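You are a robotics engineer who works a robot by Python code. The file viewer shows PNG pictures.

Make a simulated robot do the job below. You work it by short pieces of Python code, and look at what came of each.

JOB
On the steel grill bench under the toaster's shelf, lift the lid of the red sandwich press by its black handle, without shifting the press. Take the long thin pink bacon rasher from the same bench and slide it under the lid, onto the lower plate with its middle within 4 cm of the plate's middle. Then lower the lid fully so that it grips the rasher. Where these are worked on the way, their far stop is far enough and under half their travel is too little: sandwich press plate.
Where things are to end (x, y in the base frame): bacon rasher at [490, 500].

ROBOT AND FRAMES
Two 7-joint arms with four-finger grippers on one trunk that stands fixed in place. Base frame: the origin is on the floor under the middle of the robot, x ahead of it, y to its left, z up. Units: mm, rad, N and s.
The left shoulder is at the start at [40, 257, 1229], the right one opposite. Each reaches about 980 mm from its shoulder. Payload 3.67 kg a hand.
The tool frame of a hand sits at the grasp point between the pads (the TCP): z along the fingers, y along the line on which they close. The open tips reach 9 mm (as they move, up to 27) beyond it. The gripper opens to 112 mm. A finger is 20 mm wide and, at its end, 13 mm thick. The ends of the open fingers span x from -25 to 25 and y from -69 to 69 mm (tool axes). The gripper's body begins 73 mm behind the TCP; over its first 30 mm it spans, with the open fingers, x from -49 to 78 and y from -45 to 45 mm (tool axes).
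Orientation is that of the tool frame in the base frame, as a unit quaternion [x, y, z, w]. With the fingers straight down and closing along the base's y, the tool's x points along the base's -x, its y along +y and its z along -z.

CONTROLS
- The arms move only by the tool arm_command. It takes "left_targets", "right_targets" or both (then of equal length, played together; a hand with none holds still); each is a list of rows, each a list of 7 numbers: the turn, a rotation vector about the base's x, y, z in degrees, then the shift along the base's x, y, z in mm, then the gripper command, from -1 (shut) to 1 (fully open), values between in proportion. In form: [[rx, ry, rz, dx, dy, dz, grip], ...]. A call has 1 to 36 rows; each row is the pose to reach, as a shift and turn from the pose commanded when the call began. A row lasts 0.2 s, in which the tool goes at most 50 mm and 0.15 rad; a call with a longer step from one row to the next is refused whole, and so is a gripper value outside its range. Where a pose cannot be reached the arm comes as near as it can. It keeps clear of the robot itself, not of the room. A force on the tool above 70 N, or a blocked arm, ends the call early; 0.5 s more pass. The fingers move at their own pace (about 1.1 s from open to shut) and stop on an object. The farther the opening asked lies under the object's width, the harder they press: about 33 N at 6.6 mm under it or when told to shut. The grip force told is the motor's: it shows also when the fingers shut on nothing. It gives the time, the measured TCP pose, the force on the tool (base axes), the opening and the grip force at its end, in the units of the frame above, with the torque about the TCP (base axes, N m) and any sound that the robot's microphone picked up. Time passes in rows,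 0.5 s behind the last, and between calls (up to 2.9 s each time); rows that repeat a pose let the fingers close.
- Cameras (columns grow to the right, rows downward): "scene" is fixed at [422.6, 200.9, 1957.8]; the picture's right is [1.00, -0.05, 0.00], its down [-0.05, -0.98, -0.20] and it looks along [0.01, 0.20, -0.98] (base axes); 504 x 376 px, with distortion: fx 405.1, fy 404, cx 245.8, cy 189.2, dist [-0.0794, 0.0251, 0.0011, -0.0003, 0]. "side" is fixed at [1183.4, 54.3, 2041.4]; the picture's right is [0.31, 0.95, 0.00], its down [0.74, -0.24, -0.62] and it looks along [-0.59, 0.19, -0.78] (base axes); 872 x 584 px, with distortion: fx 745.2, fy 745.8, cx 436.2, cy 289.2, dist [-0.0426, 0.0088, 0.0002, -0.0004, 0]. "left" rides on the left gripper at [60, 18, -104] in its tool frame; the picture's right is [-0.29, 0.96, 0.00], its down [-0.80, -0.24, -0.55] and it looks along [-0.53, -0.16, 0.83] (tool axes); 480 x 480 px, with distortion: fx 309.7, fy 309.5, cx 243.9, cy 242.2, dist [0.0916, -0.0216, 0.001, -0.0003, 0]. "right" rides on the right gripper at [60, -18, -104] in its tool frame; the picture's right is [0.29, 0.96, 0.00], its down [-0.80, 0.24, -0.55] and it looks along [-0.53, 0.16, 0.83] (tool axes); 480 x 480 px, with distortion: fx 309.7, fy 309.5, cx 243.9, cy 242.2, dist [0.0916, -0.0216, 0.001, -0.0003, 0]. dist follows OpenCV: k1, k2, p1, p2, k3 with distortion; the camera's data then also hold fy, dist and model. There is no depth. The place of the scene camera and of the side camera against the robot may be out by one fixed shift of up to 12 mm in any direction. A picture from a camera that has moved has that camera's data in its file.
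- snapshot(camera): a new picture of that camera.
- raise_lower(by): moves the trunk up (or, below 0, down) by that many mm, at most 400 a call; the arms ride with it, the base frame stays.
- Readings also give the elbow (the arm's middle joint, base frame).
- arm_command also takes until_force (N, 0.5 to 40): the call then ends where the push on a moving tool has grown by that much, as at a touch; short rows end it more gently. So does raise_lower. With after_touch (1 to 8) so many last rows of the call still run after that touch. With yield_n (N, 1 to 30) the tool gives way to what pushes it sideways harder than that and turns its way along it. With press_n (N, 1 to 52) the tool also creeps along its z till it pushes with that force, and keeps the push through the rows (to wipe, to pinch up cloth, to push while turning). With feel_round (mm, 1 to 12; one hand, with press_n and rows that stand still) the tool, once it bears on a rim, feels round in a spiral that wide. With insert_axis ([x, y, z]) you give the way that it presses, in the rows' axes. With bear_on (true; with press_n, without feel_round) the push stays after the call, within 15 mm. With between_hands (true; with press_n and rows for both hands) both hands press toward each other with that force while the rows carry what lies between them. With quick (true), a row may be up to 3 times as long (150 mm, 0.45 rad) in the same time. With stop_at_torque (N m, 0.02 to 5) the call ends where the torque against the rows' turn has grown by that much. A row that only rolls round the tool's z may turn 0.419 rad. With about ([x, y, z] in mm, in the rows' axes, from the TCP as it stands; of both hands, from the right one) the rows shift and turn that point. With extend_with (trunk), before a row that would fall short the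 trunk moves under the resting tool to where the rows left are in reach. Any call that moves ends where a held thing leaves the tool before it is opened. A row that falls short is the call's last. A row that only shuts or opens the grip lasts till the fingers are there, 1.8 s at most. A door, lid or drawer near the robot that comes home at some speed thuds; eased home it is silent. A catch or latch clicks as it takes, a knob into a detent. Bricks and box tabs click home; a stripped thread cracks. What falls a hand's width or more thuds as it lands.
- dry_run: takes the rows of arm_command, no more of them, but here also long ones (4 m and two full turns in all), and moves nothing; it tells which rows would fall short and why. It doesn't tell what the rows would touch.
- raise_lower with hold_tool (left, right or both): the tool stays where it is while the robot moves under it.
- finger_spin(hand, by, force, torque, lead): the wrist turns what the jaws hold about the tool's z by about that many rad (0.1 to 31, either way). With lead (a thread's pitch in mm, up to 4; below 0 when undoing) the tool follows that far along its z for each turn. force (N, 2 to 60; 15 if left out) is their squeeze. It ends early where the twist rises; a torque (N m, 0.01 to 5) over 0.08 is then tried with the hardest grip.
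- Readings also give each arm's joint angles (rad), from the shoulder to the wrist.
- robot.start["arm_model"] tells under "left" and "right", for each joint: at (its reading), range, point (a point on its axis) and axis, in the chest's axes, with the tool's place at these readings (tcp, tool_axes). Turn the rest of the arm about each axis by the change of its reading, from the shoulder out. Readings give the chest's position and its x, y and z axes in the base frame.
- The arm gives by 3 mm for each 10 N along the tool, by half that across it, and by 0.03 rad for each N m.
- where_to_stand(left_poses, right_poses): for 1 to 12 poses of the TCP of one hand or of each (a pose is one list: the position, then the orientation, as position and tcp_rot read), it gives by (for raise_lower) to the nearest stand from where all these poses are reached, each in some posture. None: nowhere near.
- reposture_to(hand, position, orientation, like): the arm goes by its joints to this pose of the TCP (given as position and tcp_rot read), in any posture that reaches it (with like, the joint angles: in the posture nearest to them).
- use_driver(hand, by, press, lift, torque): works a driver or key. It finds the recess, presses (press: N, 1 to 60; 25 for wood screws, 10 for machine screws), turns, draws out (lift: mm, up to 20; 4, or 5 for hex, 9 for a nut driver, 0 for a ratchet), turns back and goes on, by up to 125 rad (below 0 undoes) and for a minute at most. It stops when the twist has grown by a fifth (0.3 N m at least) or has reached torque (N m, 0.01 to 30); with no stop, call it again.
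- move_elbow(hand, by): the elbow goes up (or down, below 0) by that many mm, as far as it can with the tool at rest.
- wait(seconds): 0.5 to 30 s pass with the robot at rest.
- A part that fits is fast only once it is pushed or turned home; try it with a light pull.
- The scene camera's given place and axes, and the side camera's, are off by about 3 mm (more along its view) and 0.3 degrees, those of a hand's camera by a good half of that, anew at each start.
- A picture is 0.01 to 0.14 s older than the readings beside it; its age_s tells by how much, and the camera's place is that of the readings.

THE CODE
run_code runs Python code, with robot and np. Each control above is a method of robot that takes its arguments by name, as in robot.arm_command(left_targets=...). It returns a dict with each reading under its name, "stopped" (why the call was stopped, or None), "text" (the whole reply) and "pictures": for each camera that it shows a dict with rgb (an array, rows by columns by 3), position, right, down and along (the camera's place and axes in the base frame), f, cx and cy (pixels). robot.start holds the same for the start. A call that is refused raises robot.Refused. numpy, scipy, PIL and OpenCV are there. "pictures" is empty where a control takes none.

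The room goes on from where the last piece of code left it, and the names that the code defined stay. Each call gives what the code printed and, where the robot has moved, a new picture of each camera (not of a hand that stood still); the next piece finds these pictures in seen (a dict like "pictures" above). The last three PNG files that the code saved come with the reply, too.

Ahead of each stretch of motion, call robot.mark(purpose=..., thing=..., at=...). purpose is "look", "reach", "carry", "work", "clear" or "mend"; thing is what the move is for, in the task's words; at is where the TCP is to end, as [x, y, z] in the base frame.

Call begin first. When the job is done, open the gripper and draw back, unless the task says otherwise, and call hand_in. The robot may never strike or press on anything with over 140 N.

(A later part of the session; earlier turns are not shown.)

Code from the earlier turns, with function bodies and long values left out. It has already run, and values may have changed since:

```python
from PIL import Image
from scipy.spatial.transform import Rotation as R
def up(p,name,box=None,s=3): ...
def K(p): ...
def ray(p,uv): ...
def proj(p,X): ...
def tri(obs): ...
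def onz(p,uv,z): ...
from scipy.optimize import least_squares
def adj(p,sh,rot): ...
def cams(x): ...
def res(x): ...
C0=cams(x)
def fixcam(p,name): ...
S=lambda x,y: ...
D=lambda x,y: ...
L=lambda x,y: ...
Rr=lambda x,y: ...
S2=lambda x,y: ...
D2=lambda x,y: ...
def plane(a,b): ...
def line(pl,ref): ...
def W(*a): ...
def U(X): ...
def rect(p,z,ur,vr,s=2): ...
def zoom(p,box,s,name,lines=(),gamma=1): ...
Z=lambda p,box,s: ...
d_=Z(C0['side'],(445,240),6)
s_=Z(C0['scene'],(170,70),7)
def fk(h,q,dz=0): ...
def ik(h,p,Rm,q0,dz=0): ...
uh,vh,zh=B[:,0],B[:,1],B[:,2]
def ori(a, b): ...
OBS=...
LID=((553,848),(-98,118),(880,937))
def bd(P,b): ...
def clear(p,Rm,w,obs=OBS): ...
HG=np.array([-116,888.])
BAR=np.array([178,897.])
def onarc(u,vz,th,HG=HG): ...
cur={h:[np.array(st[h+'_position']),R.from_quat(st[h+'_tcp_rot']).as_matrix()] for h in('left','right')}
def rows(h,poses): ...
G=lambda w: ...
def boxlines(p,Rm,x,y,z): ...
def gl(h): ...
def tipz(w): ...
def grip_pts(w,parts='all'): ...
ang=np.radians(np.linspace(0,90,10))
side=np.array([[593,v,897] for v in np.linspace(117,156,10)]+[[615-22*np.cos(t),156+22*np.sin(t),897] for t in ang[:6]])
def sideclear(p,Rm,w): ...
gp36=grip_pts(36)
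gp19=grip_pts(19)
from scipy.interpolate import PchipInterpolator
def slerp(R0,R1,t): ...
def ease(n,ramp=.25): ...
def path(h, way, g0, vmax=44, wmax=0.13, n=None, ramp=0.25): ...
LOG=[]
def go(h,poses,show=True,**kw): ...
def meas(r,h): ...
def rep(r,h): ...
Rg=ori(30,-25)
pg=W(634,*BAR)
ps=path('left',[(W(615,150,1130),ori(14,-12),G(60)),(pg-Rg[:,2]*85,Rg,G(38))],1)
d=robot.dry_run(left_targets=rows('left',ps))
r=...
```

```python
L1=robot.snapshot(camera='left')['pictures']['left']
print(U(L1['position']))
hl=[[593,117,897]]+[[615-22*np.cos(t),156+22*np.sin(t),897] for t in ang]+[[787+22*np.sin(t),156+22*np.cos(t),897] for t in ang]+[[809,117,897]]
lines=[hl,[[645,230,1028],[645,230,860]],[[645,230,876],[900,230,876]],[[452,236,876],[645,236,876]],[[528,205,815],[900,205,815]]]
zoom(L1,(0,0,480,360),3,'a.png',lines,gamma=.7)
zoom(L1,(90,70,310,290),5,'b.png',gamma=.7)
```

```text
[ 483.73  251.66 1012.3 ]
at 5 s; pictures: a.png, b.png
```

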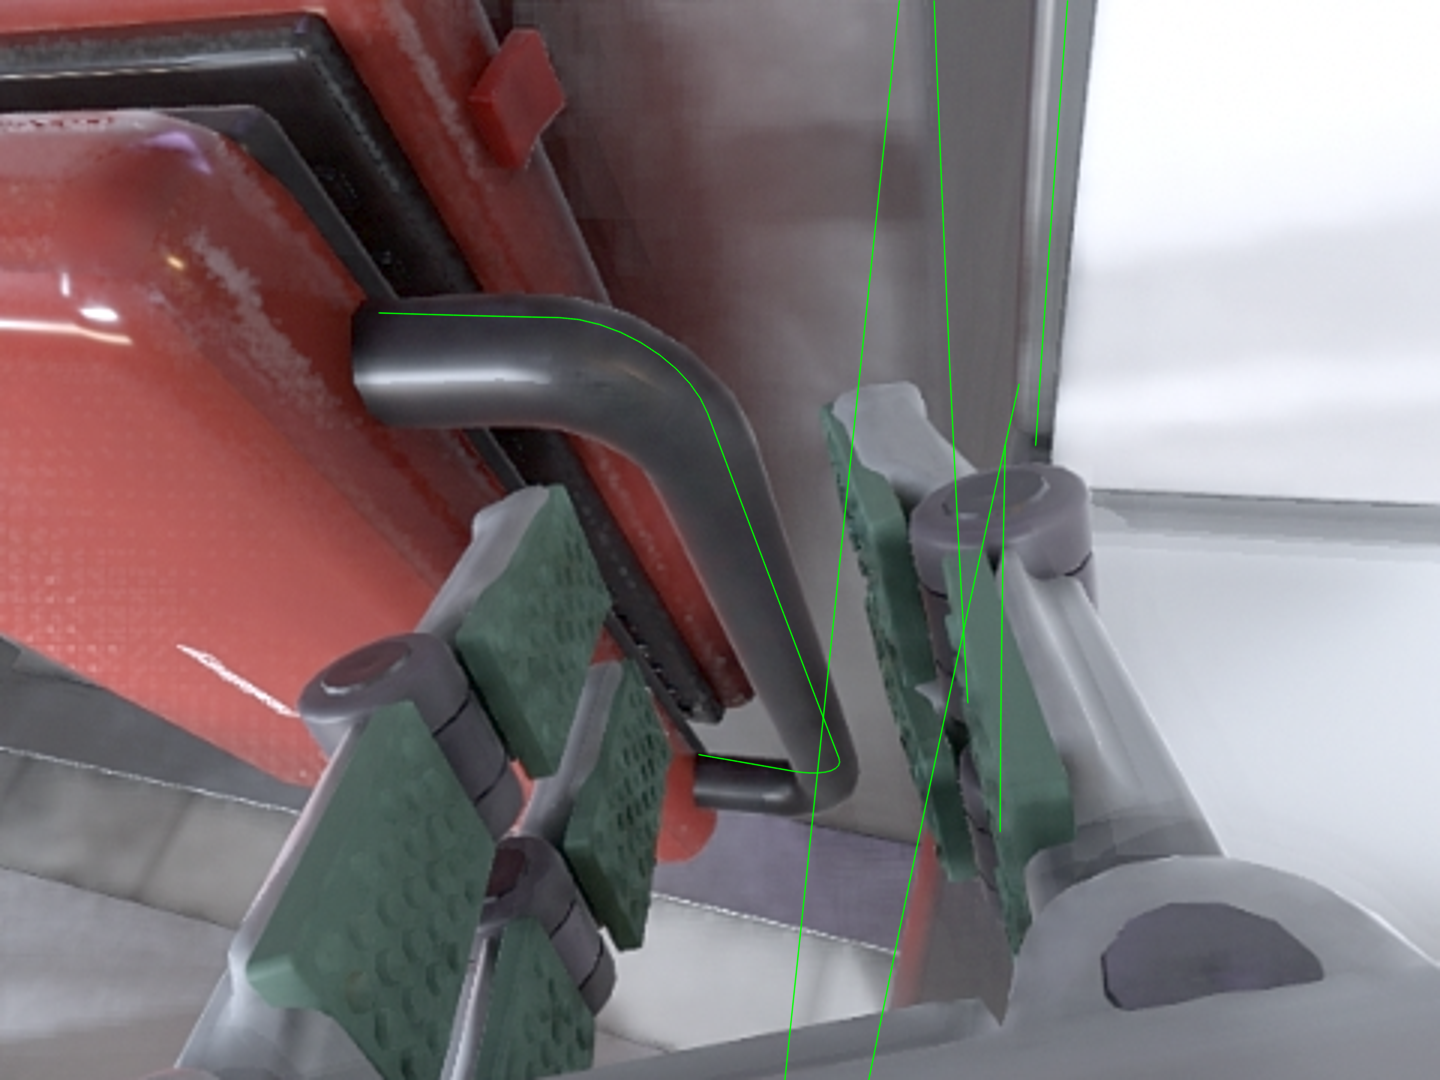

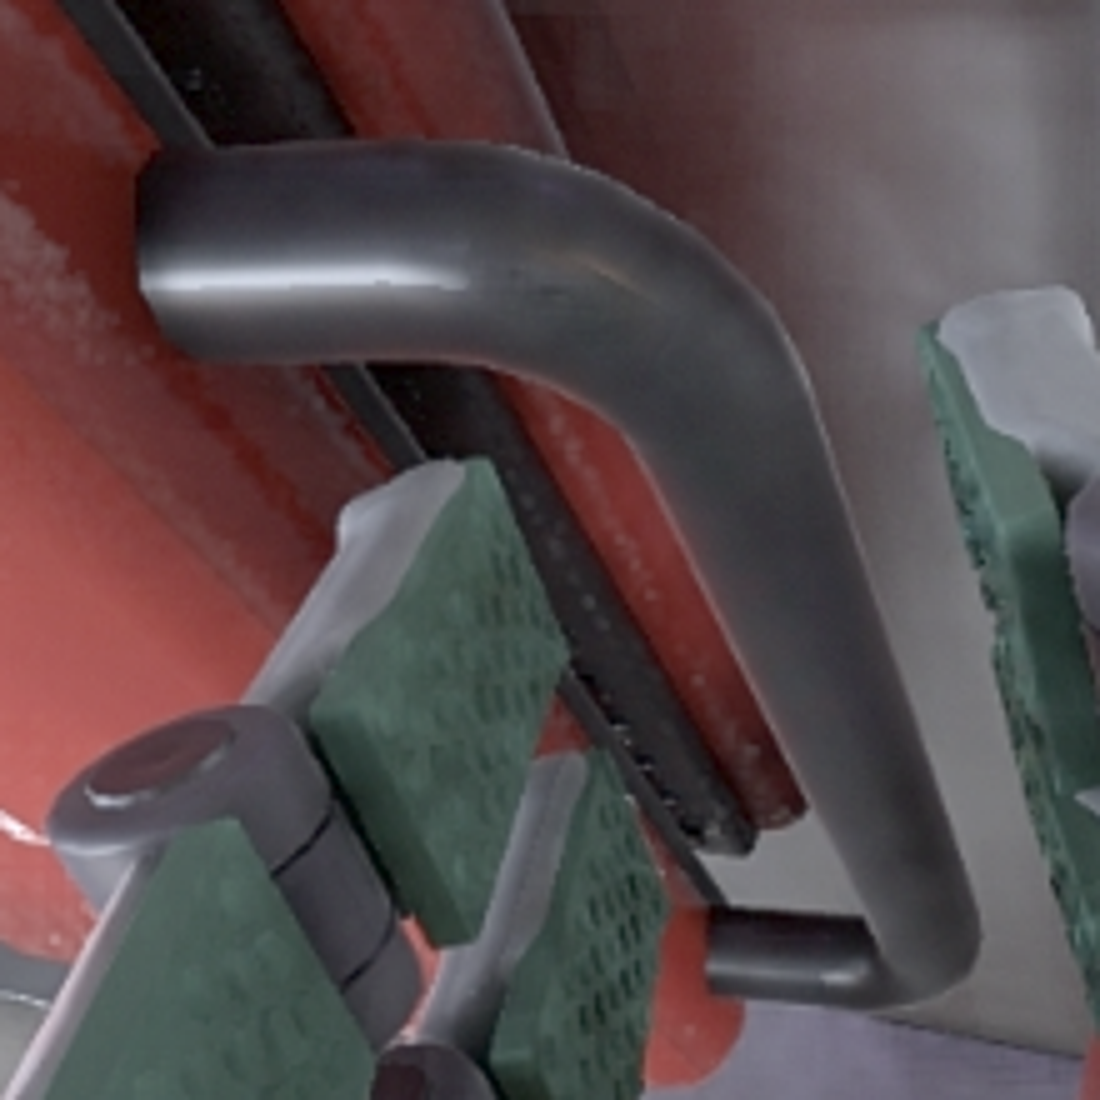

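```python
l1=Z(L1,(90,70),5);l0=Z(C0['left'],(290,0),9);l1a=Z(L1,(0,0),3)
# silhouette points: (obs, segment)
sil=[(l1(830,455),'m'),(l1(890,630),'m'),(l1(955,850),'m'),(l1(660,492),'m'),(l1(745,675),'m'),(l1(830,855),'m'),
 (l1(230,145),'n'),(l1(380,139),'n'),(l1(230,362),'n'),(l1(400,360),'n'),
 (l1(740,908),'f'),(l1(840,913),'f'),(l1(760,997),'f'),(l1(850,1003),'f'),
 (l0(320,3),'m'),(l0(450,100),'m'),(l0(570,190),'m'),(l0(600,3),'m'),(l0(680,65),'m'),
 (l0(560,510),'f'),(l0(610,420),'f'),(l0(645,560),'f'),(l0(710,455),'f'),
 (s_(350,300),'m'),(s_(382,330),'m'),(d_(800,148),'m'),(d_(790,205),'m')]
def dl(o,d,a,e):
    n=np.cross(d,e);return abs((o-a)@n)/np.linalg.norm(n)
def f(x):
    v0,z0,un,uf,rad=x;r=[]
    for (p,uv),k in sil:
        o,d=ray(p,uv);o=U(o);d=U(d)
        a,e={'m':([700,v0,z0],[1,0,0]),'n':([un,140,z0],[0,1,0]),'f':([uf,140,z0],[0,1,0])}[k]
        r.append((dl(o,d,np.array(a),np.array(e,float))-rad)*(1 if p is L1 else .5))
    return np.array(r)
s=least_squares(f,[177,906,593,809,9.5]);print(s.x,s.fun)
# plate corner, lid underside, cabinet
for nm,o in [('plate top corner',l1a(305,52)),('plate base corner',l1a(320,14)),('upper plate corner',l1a(255,107)),('plate far',l1a(718,715))]:
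    oo,d=ray(*o);oo=U(oo);d=U(d)
    print(nm,[ (oo+d*(z-oo[2])/d[2]).round(1) for z in (860,870,880,890)])
for nm,o in [('white edge',l1a(1055,420)),('white edge',l1a(1095,10)),('white lower',l1a(1020,400)),('cab foot',l1a(1150,492)),('cab foot',l1a(1400,503))]:
    print(nm,U(onz(*o,872)))
logo,e=tri([(L1,l1a(238,681)[1]),S(431,401),D(584,427),L(647,416)]);print(U(logo),e)
```

```text
[177.79 905.32 595.92 806.72  10.29] [ 0.84  1.16 -0.17 -0.74  0.02  0.93  0.23  1.08  1.49  0.04 -2.35  0.46  1.26 -1.29 -0.06 -0.15 -0.17 -0.01 -0.01 -0.63 -0.14 -0.9  -1.15 -1.41
 -0.34 -1.92  1.  ]
plate top corner [array([569.9, 100.3, 860. ]), array([564.3, 110.2, 870. ]), array([558.6, 120.1, 880. ]), array([552.9, 130.1, 890. ])]
plate base corner [array([564.3, 108.4, 860. ]), array([559. , 117.8, 870. ]), array([553.7, 127.2, 880. ]), array([548.4, 136.6, 890. ])]
upper plate corner [array([578.9,  80.3, 860. ]), array([572.6,  91.5, 870. ]), array([566.4, 102.8, 880. ]), array([560.1, 114. , 890. ])]
plate far [array([855.4, 101.4, 860. ]), array([831. , 111.3, 870. ]), array([806.6, 121.1, 880. ]), array([782.2, 131. , 890. ])]
white edge [642.1  239.01 872.  ]
white edge [567.71 239.06 872.  ]
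white lower [636.73 232.08 872.  ]
cab foot [663.22 259.38 872.  ]
cab foot [663.25 303.18 872.  ]
[699.36  10.1  937.83] [2.1, 1.6, 1.4, 1.4]
at 5 s; pictures: none, as the robot has not moved
```

```python
BAR=np.array([177.5,906.]);UG=640
OBS['cab']=((660,1200),(232,900),(0,1000));OBS['cabtop']=((645,1200),(229,900),(1000,1028));OBS['white']=((452,1200),(232,900),(0,876))
side=np.array([[596,v,906] for v in np.linspace(117,156,10)]+[[618-22*np.cos(t),156+22*np.sin(t),906] for t in ang[:5]])
pg=W(UG,*BAR)
off=meas(r,'left')[0]-cur['left'][0]
ps=path('left',[(pg-Rg[:,2]*45-off*.6,Rg,G(38)),(pg-off*.6,Rg,G(38))],G(38),vmax=22,ramp=.4)
print(len(ps),[min(clear(p,Rm,38,{**OBS,'lid':LID}).values()) for p,Rm,g in ps],[sideclear(p,Rm,38)-2.5 for p,Rm,g in ps],sideclear(pg,Rg,20)-2.5)
d=robot.dry_run(left_targets=rows('left',ps));print(d['text'])
if 'short' not in d['text']:
    r=go('left',ps)
    m=meas(r,'left');print('bar in tool',m[1].T@(pg-m[0]))
```

```text
6 [28, 19, 15, 9, 8, 9] [22.5, 11.5, 7.5, 8.5, 7.5, 8.5] 1.5
every row is in reach
err [-2.7   0.54  0.71] [ 0.35 -0.03  0.24]
stopped None t 6.2 uvz [638.87 176.99 906.  ] F [-0.35  0.64  0.4 ] T [-0.01 -0.02  0.01] w 37.5 0.1 q [1.246, 2.281, -1.833, 2.321, 1.023, -0.424, 1.241] elbow [ 274.  496. 1284.] chest [3.1, 3.5, 1226.5]
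["left joints allow a turn about the tool's z of: [6.283, -2.094]"]
bar in tool [-1.08  0.46  0.38]
at 6 s; pictures: scene, left, side
```

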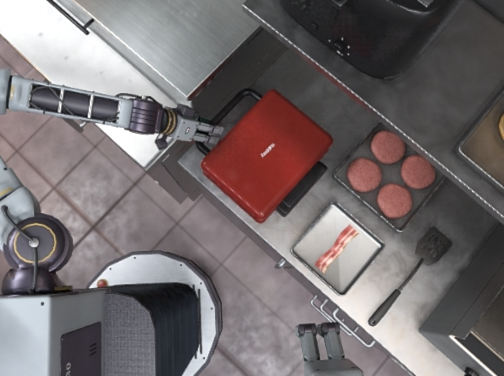

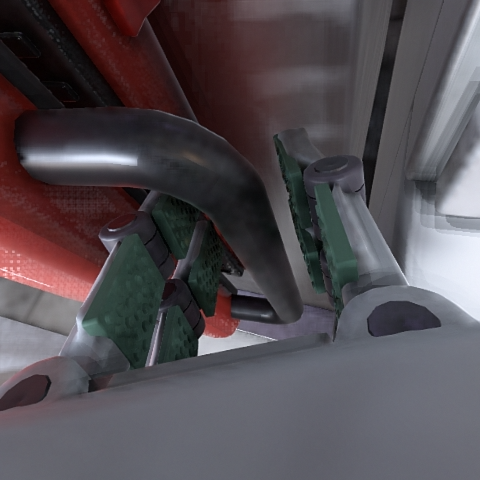

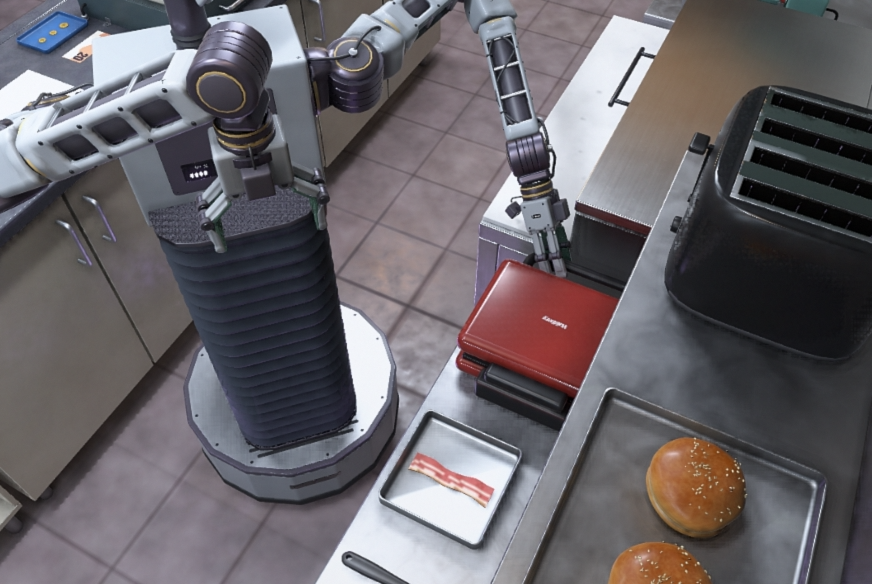

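```python
L2=seen['left']
def tubelines(p,v0,z0,rad):
    o=U(p['position']);d=np.array([v0-o[1],z0-o[2]]);D_=np.linalg.norm(d);a0=np.arctan2(d[1],d[0]);da=np.arcsin(rad/D_);out=[]
    for sg in(1,-1):
        t=o[1:]+np.sqrt(D_**2-rad**2)*np.array([np.cos(a0+sg*da),np.sin(a0+sg*da)]);out.append([[625,*t],[780,*t]])
    return out
m=meas(r,'left')
ls=tubelines(L2,*BAR,10)
for sg in(1,-1):
    for xr in((5,25),(-25,-5)): ls+=boxlines(m[0],m[1],xr,(sg*18.75,sg*18.76),(-3,26.5))
zoom(L2,(100,90,380,340),4.5,'a.png',ls,gamma=.6)
```

```text
at 6 s; pictures: a.png
```

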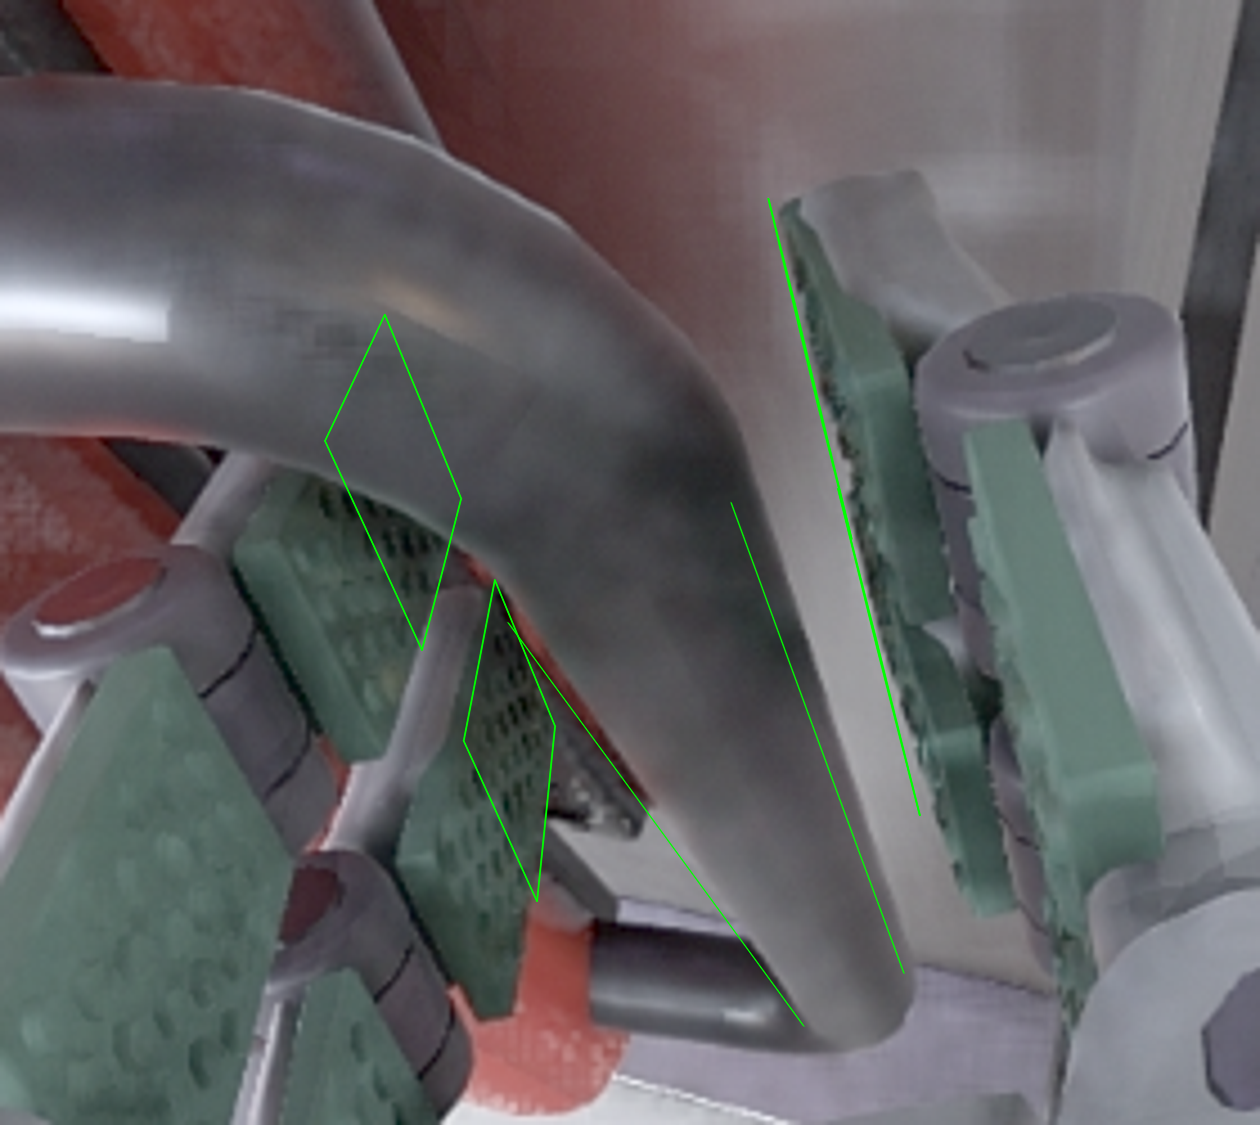

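```python
p=cur['left'][0]+Rg[:,1]*1.7
r=go('left',[(p,Rg,G(26)),(p,Rg,-1),(p,Rg,-1),(p,Rg,-1)])
```

```text
err [-1.78 -1.78  2.23] [0.18 0.48 0.85]
stopped None t 7.2 uvz [639.79 176.21 906.8 ] F [ 1.77 -3.89  2.9 ] T [-0.01  0.58  0.14] w 22.1 33.0 q [1.25, 2.281, -1.829, 2.32, 1.026, -0.431, 1.251] elbow [ 273.  495. 1285.] chest [3.7, 2.3, 1226.5]
["left joints allow a turn about the tool's z of: [6.283, -2.094]"]
at 7 s; pictures: scene, left, side
```

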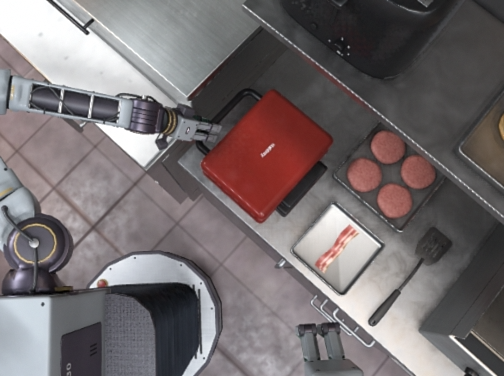

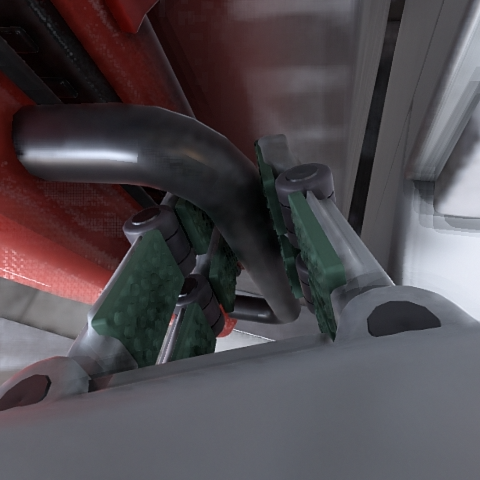

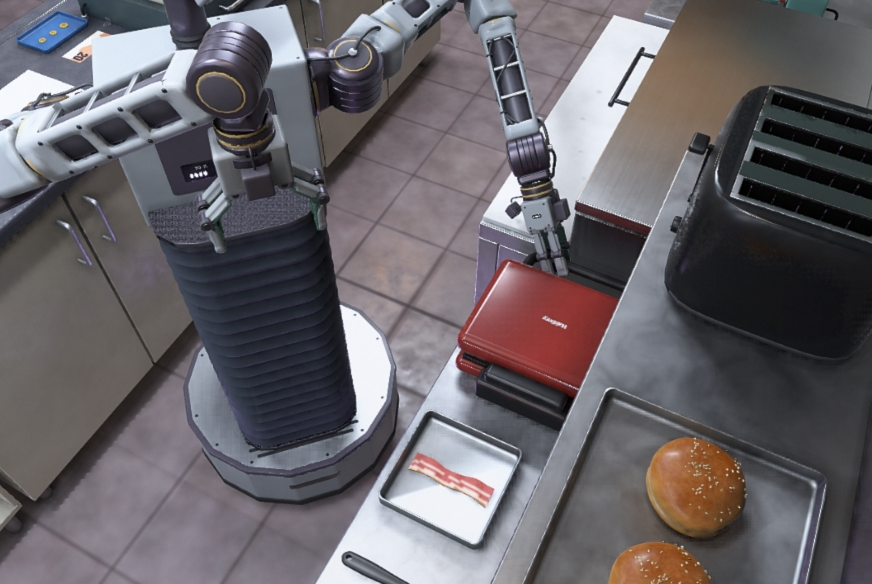

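```python
GP=cur['left'][0].copy()+W(0.3,-1.2,.8); GR=cur['left'][1].copy()
ARC=[(0,U(r['left_position']),U(r['left_ft_force']))]
def lidpose(th,roll=None,HG=HG,GP=None):
    g=U(globals()['GP'] if GP is None else GP)
    return onarc(g[0],g[1:],th,HG),R.from_rotvec(uh*np.radians(th if roll is None else roll)).as_matrix()@GR
ths=18*ease(6,.35)
robot.mark(purpose='work',thing='lid of the sandwich press',at=list(lidpose(80)[0]))
r=go('left',[(*lidpose(t),-1) for t in ths])
ARC.append((18,U(r['left_position']),U(r['left_ft_force'])))
for t,p,F in ARC:
    d=p[1:]-HG;rad=d/np.linalg.norm(d);print(t,np.linalg.norm(d),np.degrees(np.arctan2(d[1],d[0])),'Fr',F[1:]@rad,'Ft',F[1:]@[-rad[1],rad[0]])
```

```text
err [-3.5   0.87  0.4 ] [0.35 0.73 0.94]
stopped None t 8.9 uvz [638.38 157.97 995.4 ] F [ 3.75  2.47 -3.1 ] T [0.04 0.74 0.3 ] w 21.7 33.1 q [1.21, 2.236, -1.445, 2.449, 1.124, -0.974, 1.258] elbow [ 293.  486. 1296.] chest [3.6, 4.5, 1225.7]
["left joints allow a turn about the tool's z of: [4.887, -1.92]"]
0 292.81515379199817 3.68116902945042 Fr -3.6948706799701956 Ft 3.143712877839926
18 294.26694673503744 21.406027672205436 Fr 1.1727289013960098 Ft -3.7894203941804223
at 9 s; pictures: scene, left, side
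```

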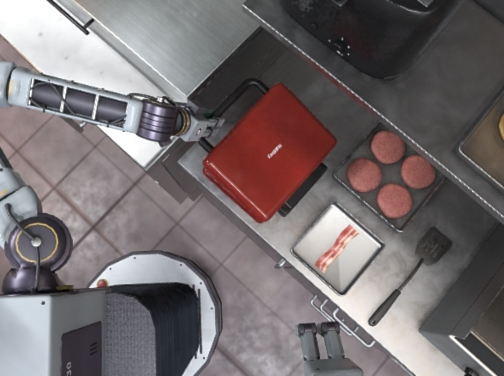

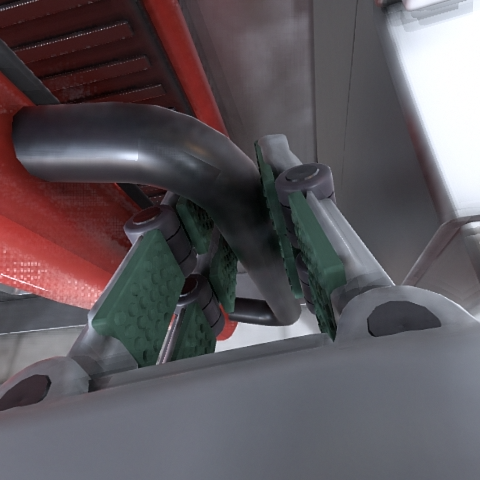

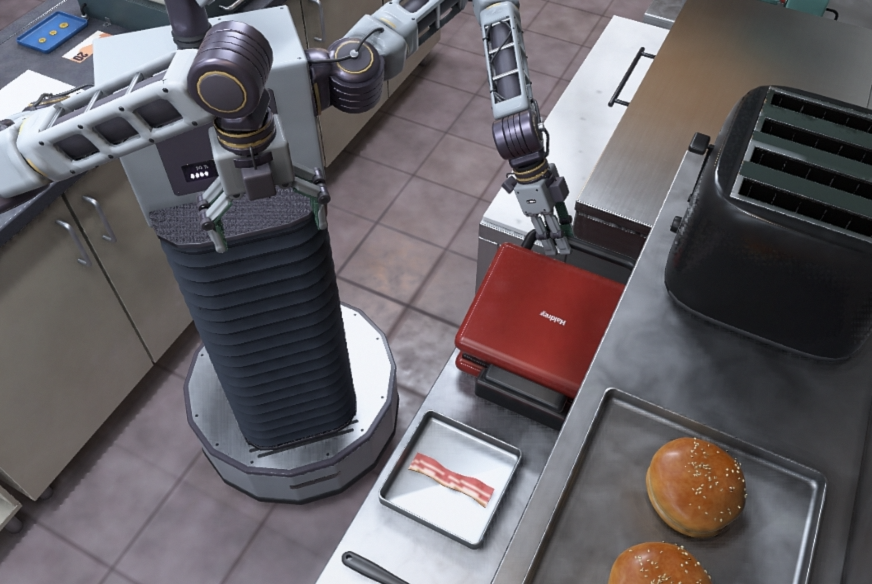

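```python
HG=np.array([-116,892.5])
def arc_from(dth,roll=None,HG=None,corr=np.zeros(3)):
    HG=globals()['HG'] if HG is None else HG
    g=U(cur['left'][0])+corr
    return onarc(g[0],g[1:],dth,HG),R.from_rotvec(uh*np.radians(dth if roll is None else roll)).as_matrix()@cur['left'][1]
ps=[(*arc_from(t,corr=np.array([1.2,.4,.2])*min(1,t/8)),-1) for t in np.linspace(4,32,8)]
print(robot.dry_run(left_targets=rows('left',ps))['text'])
r=go('left',ps,until_force=6)
def arcrep(r):
    ARC.append((None,U(r['left_position']),U(r['left_ft_force'])))
    for t,p,F in ARC:
        d=p[1:]-HG;rad=d/np.linalg.norm(d);print(round(np.linalg.norm(d),1),round(np.degrees(np.arctan2(d[1],d[0])),1),'Fu %.1f Fr %.1f Ft %.1f'%(F[0],F[1:]@rad,F[1:]@[-rad[1],rad[0]]))
arcrep(r)
```

```text
every row is in reach
stopped stopped in row 5 (left hand): the force on the tool changed by as much as was asked; the commanded pose now lies on the row's line, as far along as the tool got t 14.6 uvz [ 640.36  120.92 1068.3 ] F [-1.41  4.53 -0.4 ] T [-0.2   0.11  0.22] w 21.7 32.6 q [0.574, 2.222, -0.696, 2.431, 1.342, -1.173, 1.388] elbow [ 356.  419. 1408.] chest [3.2, 3.1, 1227.3]
["left joints allow a turn about the tool's z of: [4.363, -1.571]", "stopped in row 5 (left hand): the force on the tool changed by as much as was asked; the commanded pose now lies on the row's line, as far along as the tool got"]
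292.6 2.8 Fu 1.8 Fr -3.7 Ft 3.1
292.7 20.6 Fu 3.7 Fr 1.2 Ft -3.8
295.0 36.6 Fu -1.4 Fr 3.4 Ft -3.0
at 15 s; pictures: scene, left, side
```

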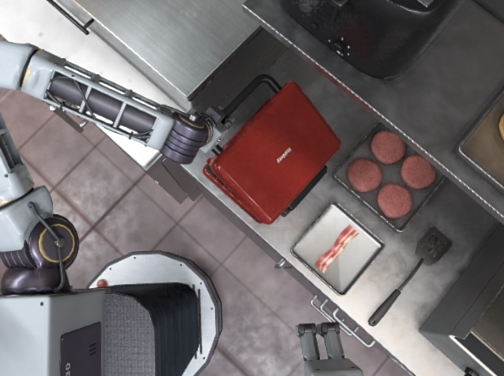

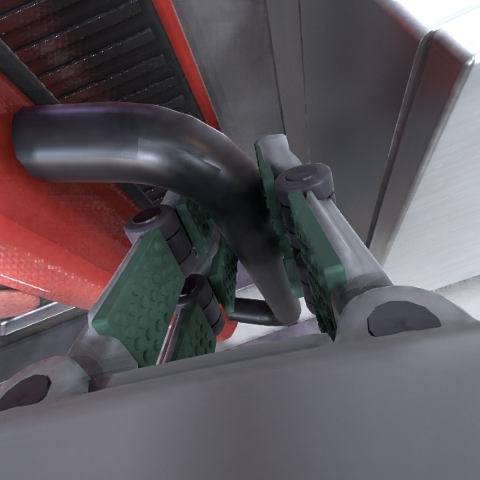

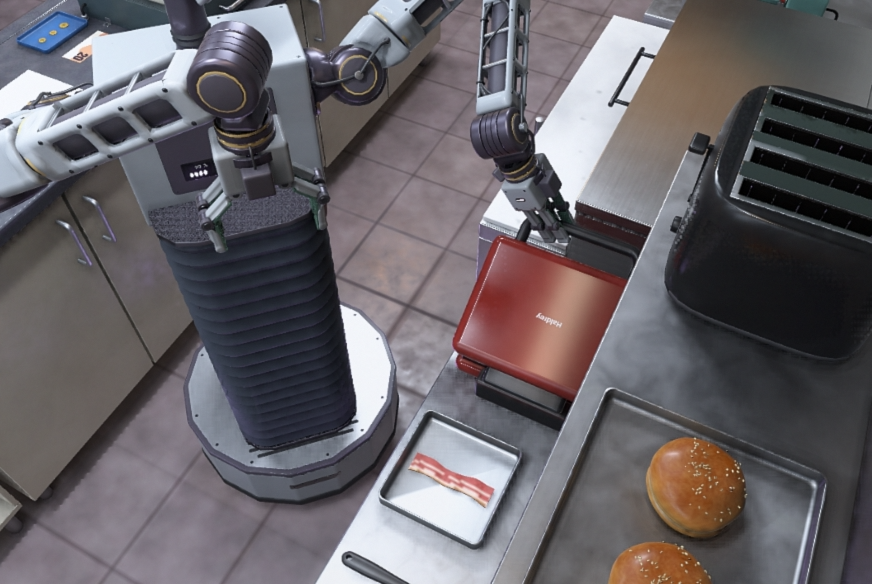

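```python
def avg(name,n=4):
    ps=[robot.snapshot(camera=name)['pictures'][name] for i in range(n)]
    p=dict(ps[0]);p['rgb']=np.mean([q['rgb'] for q in ps],0).astype(np.uint8)
    return fixcam(p,name) if name in('scene','side') else p
sc,sd=avg('scene'),avg('side')
zoom(sd,(445,220,645,440),5,'a.png',gamma=.6)
zoom(sc,(170,60,355,235),6,'b.png',gamma=.6)
for rr in LOG[2:]:
    m=meas(rr,'left');print(U(m[0]),np.degrees(U(R.from_matrix(m[1]@meas(LOG[2],'left')[1].T).as_rotvec())))
ims=[zoom(rr['pictures']['left'],(0,80,320,340),2,None,gamma=.6) for rr in LOG[2:] if rr['pictures'].get('left')] or [zoom(seen['left'],(0,80,320,340),2,None,gamma=.6)]
print(len(ims))
Image.fromarray(np.concatenate(ims,0)).save('c.png')
```

```text
[639.79 176.21 906.8 ] [0. 0. 0.]
[638.38 157.97 995.4 ] [18.16  0.53 -0.1 ]
[ 640.36  120.92 1068.3 ] [33.87  0.43 -0.04]
1
at 15 s; pictures: a.png, b.png, c.png
```

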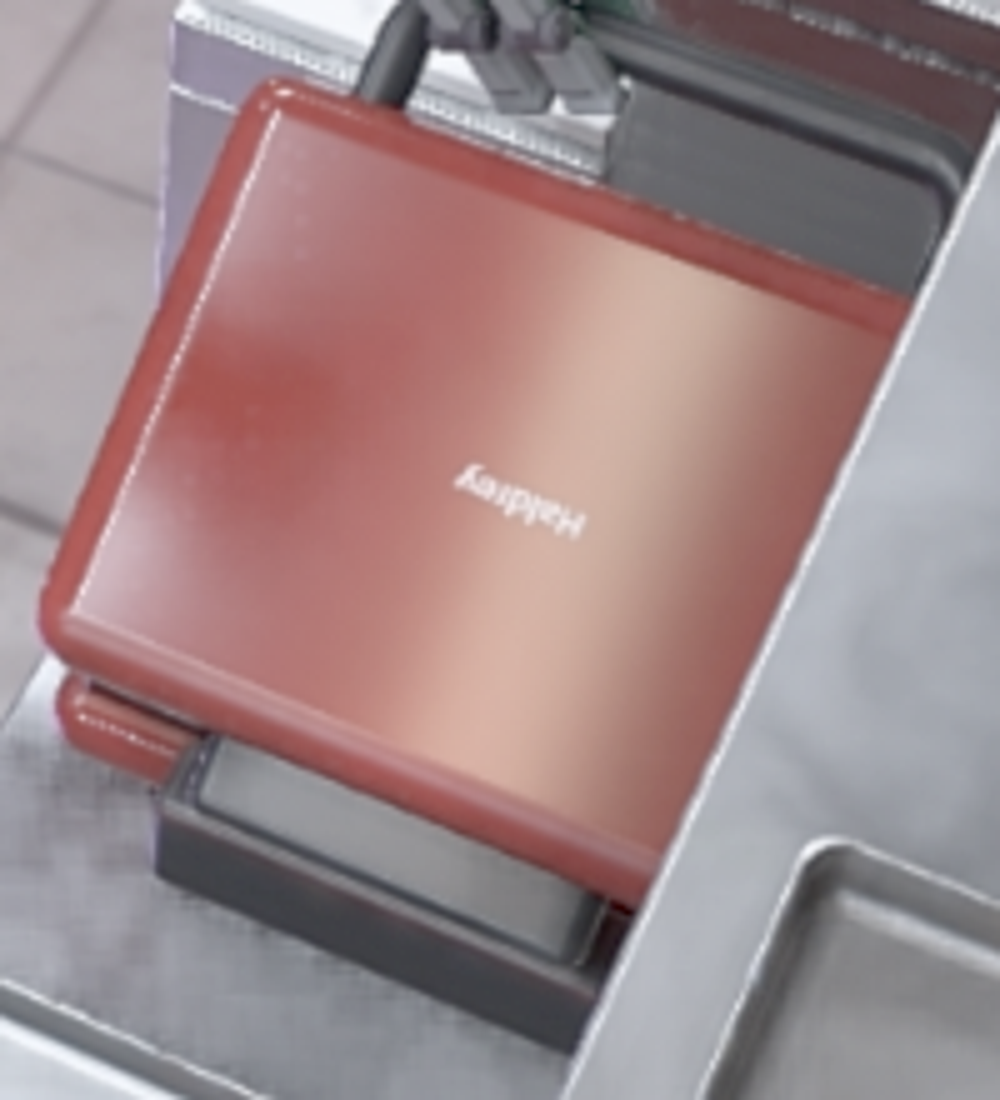

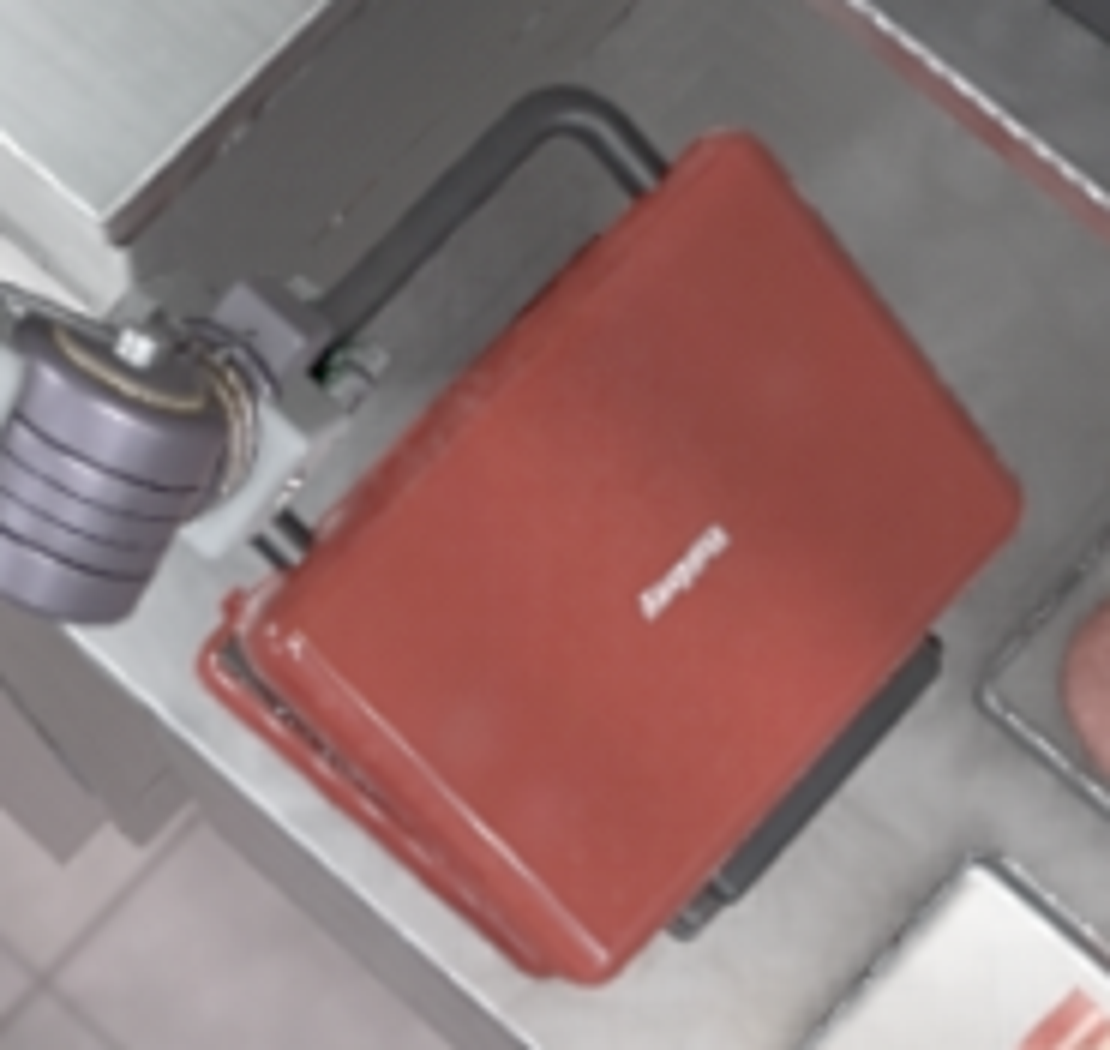

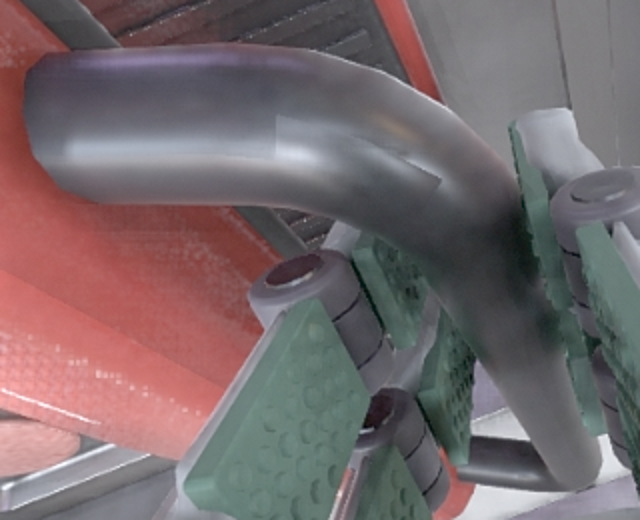

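```python
d2=Z(sd,(445,220),5);s3=Z(sc,(170,60),6)
A0={'logo':tri([s_(684,563),d_(660,494)]),'lugn':tri([d_(255,802),s_(835,958)]),'lugf':tri([d_(712,988),s_(1095,685)])}
A1={'logo':tri([s3(684,573),d2(522,502)]),'lugn':tri([d2(200,803),s3(728,897)]),'lugf':tri([d2(582,957),s3(938,668)])}
for k in A0:print(k,U(A0[k][0]),U(A1[k][0]),A0[k][1],A1[k][1])
def centre(p0,p1,th):
    c,s=np.cos(np.radians(th)),np.sin(np.radians(th));Rm=np.array([[c,-s],[s,c]])
    return np.linalg.solve(np.eye(2)-Rm,p1-Rm@p0)
for th in(33,33.9,34.5):
    print(th,[centre(U(A0[k][0])[1:],U(A1[k][0])[1:],th) for k in A0],centre(ARC[0][1][1:],ARC[2][1][1:],th))
```

```text
logo [699.77  12.41 933.11] [699.82 -36.39 998.81] [0.2, 0.2] [0.2, 0.2]
lugn [ 629.61 -126.66  904.67] [ 629.64 -135.25  893.79] [0.3, 0.3] [0.0, 0.0]
lugf [ 773.42 -131.22  915.71] [ 772.37 -136.21  898.77] [1.3, 1.3] [2.5, 2.5]
33 [array([-122.88,  883.6 ]), array([-112.59,  884.73]), array([-105.13,  898.82])] [-124.04  894.21]
33.9 [array([-119.76,  885.91]), array([-113.11,  885.14]), array([-105.94,  899.06])] [-116.38  896.83]
34.5 [array([-117.77,  887.39]), array([-113.44,  885.4 ]), array([-106.45,  899.21])] [-111.49  898.51]
at 15 s; pictures: none, as the robot has not moved
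```

```python
HG=np.array([-121,894.])
cr=np.array([-.5,1.0,.7])
ps=[(*arc_from(t,corr=cr*min(1,t/8)),-1) for t in np.linspace(3.5,42,12)]
d=robot.dry_run(left_targets=rows('left',ps));print(d['text'])
if 'short' not in d['text']:
    r=go('left',ps,until_force=8,yield_n=4)
    arcrep(r)
    m=meas(r,'left');print(np.degrees(U(R.from_matrix(m[1]@meas(LOG[2],'left')[1].T).as_rotvec())))
```

```text
every row is in reach
stopped None t 23.7 uvz [ 639.72  -59.33 1184.5 ] F [ 1.84 -1.13 -1.9 ] T [-0.14  0.08 -0.06] w 21.7 32.3 q [-0.534, 2.573, 0.485, 1.916, 1.688, -1.876, 1.295] elbow [ 460.  150. 1477.] chest [6.7, 2.2, 1227.8]
["left joints allow a turn about the tool's z of: [4.189, -1.571]"]
297.5 2.5 Fu 1.8 Fr -3.8 Ft 3.1
296.8 20.0 Fu 3.7 Fr 1.3 Ft -3.8
298.2 35.8 Fu -1.4 Fr 3.4 Ft -3.0
297.0 78.0 Fu 1.8 Fr -2.1 Ft 0.7
[76.01  0.97  0.12]
at 24 s; pictures: scene, left, side
```

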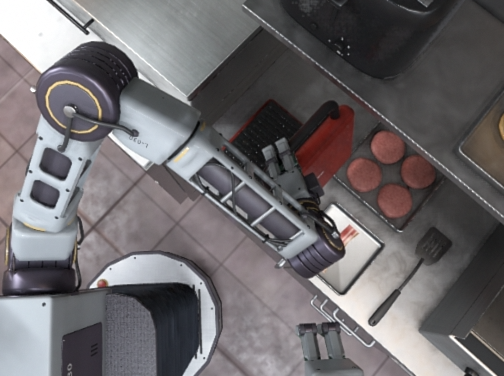

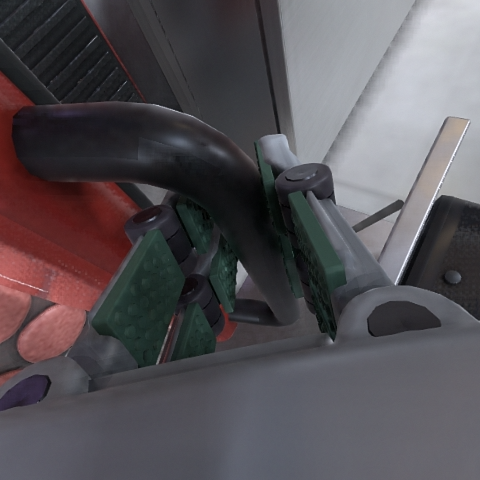

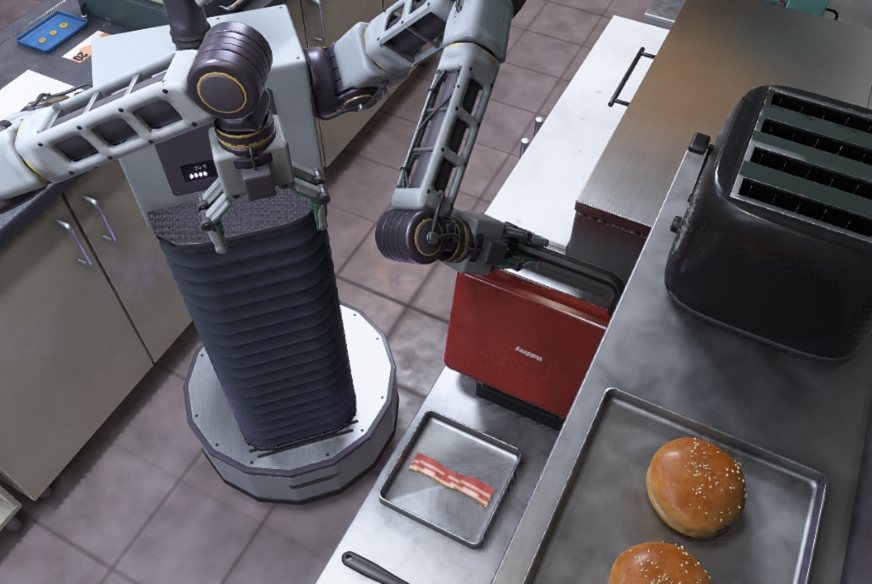

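```python
for dth,roll in [(14,0),(14,4),(14,-4),(12,2)]:
    ps=[(*arc_from(t,roll*t/dth),-1) for t in np.linspace(dth/4,dth,4)]
    print(dth,roll,robot.dry_run(left_targets=rows('left',ps))['text'])
def tipoff(Rm,w=34): return Rm@np.array([25,0,tipz(w)])
def yaw(y): return R.from_rotvec(zh*np.radians(y)).as_matrix()
for al in(15,20,25,30,35):
  for yw in(0,10):
    for uc in(630,650):
        Rm=ori(al,0);Rp=yaw(yw)@Rm
        ps=[(W(480,-300,1000),Rm,0),(W(uc-54,-300,818)-tipoff(Rm),Rm,0),(W(420,-250,980),Rm,-1),(W(420,-30,980),Rp,-1),(W(uc,8,920)-tipoff(Rp),Rp,-1),(W(uc,8,868)-tipoff(Rp),Rp,-1)]
        print(al,yw,uc,robot.dry_run(right_targets=rows('right',ps))['text'][:150])
```

```text
14 0 left hand would fall short: row 3, 4 (row 3: joint 2, 6 at its end (1 is at the shoulder); short by 6.0 mm and 0.0 rad; another posture of the arm reaches the last pose; with extend_with the robot looks for a place from which the rows are in reach)
14 4 left hand would fall short: row 3, 4 (row 3: joint 2, 6 at its end (1 is at the shoulder); short by 19.0 mm and 0.017 rad; another posture of the arm reaches the last pose; with extend_with the robot looks for a place from which the rows are in reach)
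14 -4 every row is in reach
12 2 left hand would fall short: row 3, 4 (row 3: joint 2, 6 at its end (1 is at the shoulder); short by 6.0 mm and 0.0 rad; another posture of the arm reaches the last pose; with extend_with the robot looks for a place from which the rows are in reach)
15 0 630 right hand would fall short: row 5, 6 (row 5: joint 2 at its end (1 is at the shoulder); short by 133.0 mm and 0.0 rad; no clear posture reaches the l
15 0 650 right hand would fall short: row 5, 6 (row 5: joint 2 at its end (1 is at the shoulder); short by 151.0 mm and 0.0 rad; no clear posture reaches the l
15 10 630 right hand would fall short: row 5, 6 (row 5: joint 2 at its end (1 is at the shoulder); short by 127.0 mm and 0.0 rad; no clear posture reaches the l
15 10 650 right hand would fall short: row 5, 6 (row 5: joint 2 at its end (1 is at the shoulder); short by 145.0 mm and 0.0 rad; no clear posture reaches the l
20 0 630 right hand would fall short: row 5, 6 (row 5: joint 2 at its end (1 is at the shoulder); short by 115.0 mm and 0.0 rad; no clear posture reaches the l
20 0 650 right hand would fall short: row 5, 6 (row 5: joint 2 at its end (1 is at the shoulder); short by 133.0 mm and 0.0 rad; no clear posture reaches the l
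20 10 630 right hand would fall short: row 5, 6 (row 5: joint 2 at its end (1 is at the shoulder); short by 105.0 mm and 0.0 rad; no clear posture reaches the l
20 10 650 right hand would fall short: row 5, 6 (row 5: joint 2 at its end (1 is at the shoulder); short by 123.0 mm and 0.0 rad; no clear posture reaches the l
25 0 630 right hand would fall short: row 5, 6 (row 5: joint 2 at its end (1 is at the shoulder); short by 96.0 mm and 0.0 rad; no clear posture reaches the la
25 0 650 right hand would fall short: row 5, 6 (row 5: joint 2 at its end (1 is at the shoulder); short by 114.0 mm and 0.0 rad; no clear posture reaches the l
25 10 630 right hand would fall short: row 5, 6 (row 5: joint 2 at its end (1 is at the shoulder); short by 82.0 mm and 0.0 rad; no clear posture reaches the la
25 10 650 right hand would fall short: row 5, 6 (row 5: joint 2 at its end (1 is at the shoulder); short by 102.0 mm and 0.0 rad; no clear posture reaches the l
30 0 630 right hand would fall short: row 5, 6 (row 5: the arm would meet the robot's body; short by 78.0 mm and 0.0 rad; no clear posture reaches the last pos
30 0 650 right hand would fall short: row 5, 6 (row 5: joint 2 at its end (1 is at the shoulder); short by 96.0 mm and 0.0 rad; no clear posture reaches the la
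30 10 630 right hand would fall short: row 5, 6 (row 5: joint 2 at its end (1 is at the shoulder); short by 64.0 mm and 0.0 rad; no clear posture reaches the la
30 10 650 right hand would fall short: row 5, 6 (row 5: joint 2 at its end (1 is at the shoulder); short by 81.0 mm and 0.0 rad; no clear posture reaches the la
35 0 630 right hand would fall short: row 5, 6 (row 5: joint 2 at its end (1 is at the shoulder); short by 63.0 mm and 0.0 rad; no clear posture reaches the la
35 0 650 right hand would fall short: row 5, 6 (row 5: joint 2 at its end (1 is at the shoulder); short by 80.0 mm and 0.0 rad; no clear posture reaches the la
35 10 630 right hand would fall short: row 5, 6 (row 5: joint 2 at its end (1 is at the shoulder); short by 44.0 mm and 0.0 rad; no clear posture reaches the la
35 10 650 right hand would fall short: row 5, 6 (row 5: joint 2 at its end (1 is at the shoulder); short by 62.0 mm and 0.0 rad; no clear posture reaches the la
at 24 s; pictures: scene, side
```

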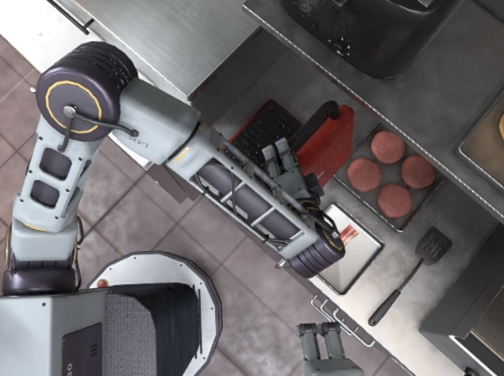

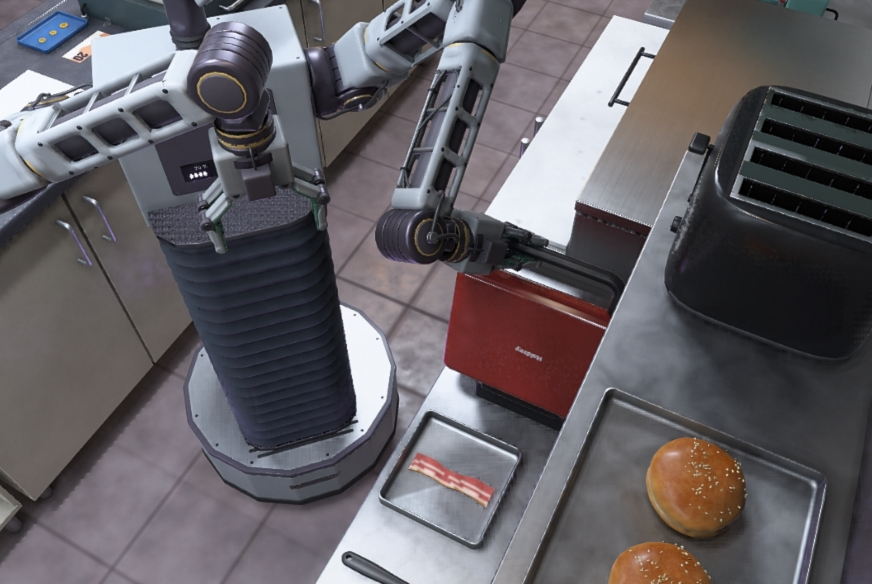

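```python
for dth in(14,24,34,44):
  for roll in(0,-4,-8,-12,-16,-20,-24,-28,-32,-40):
    ps=[(*arc_from(t,roll*t/dth),-1) for t in np.linspace(dth/6,dth,6)]
    tx=robot.dry_run(left_targets=rows('left',ps))['text']
    if 'short' not in tx: print(76+dth,roll,tx,{k:v for k,v in clear(ps[-1][0],ps[-1][1],22).items() if v<200});break
  else: print(dth,tx)
```

```text
90 -4 every row is in reach {'shelf': 136}
100 -12 every row is in reach {'shelf': 137}
110 -24 every row is in reach {'shelf': 142}
120 -40 every row is in reach {'shelf': 154}
at 24 s; pictures: scene, side
```

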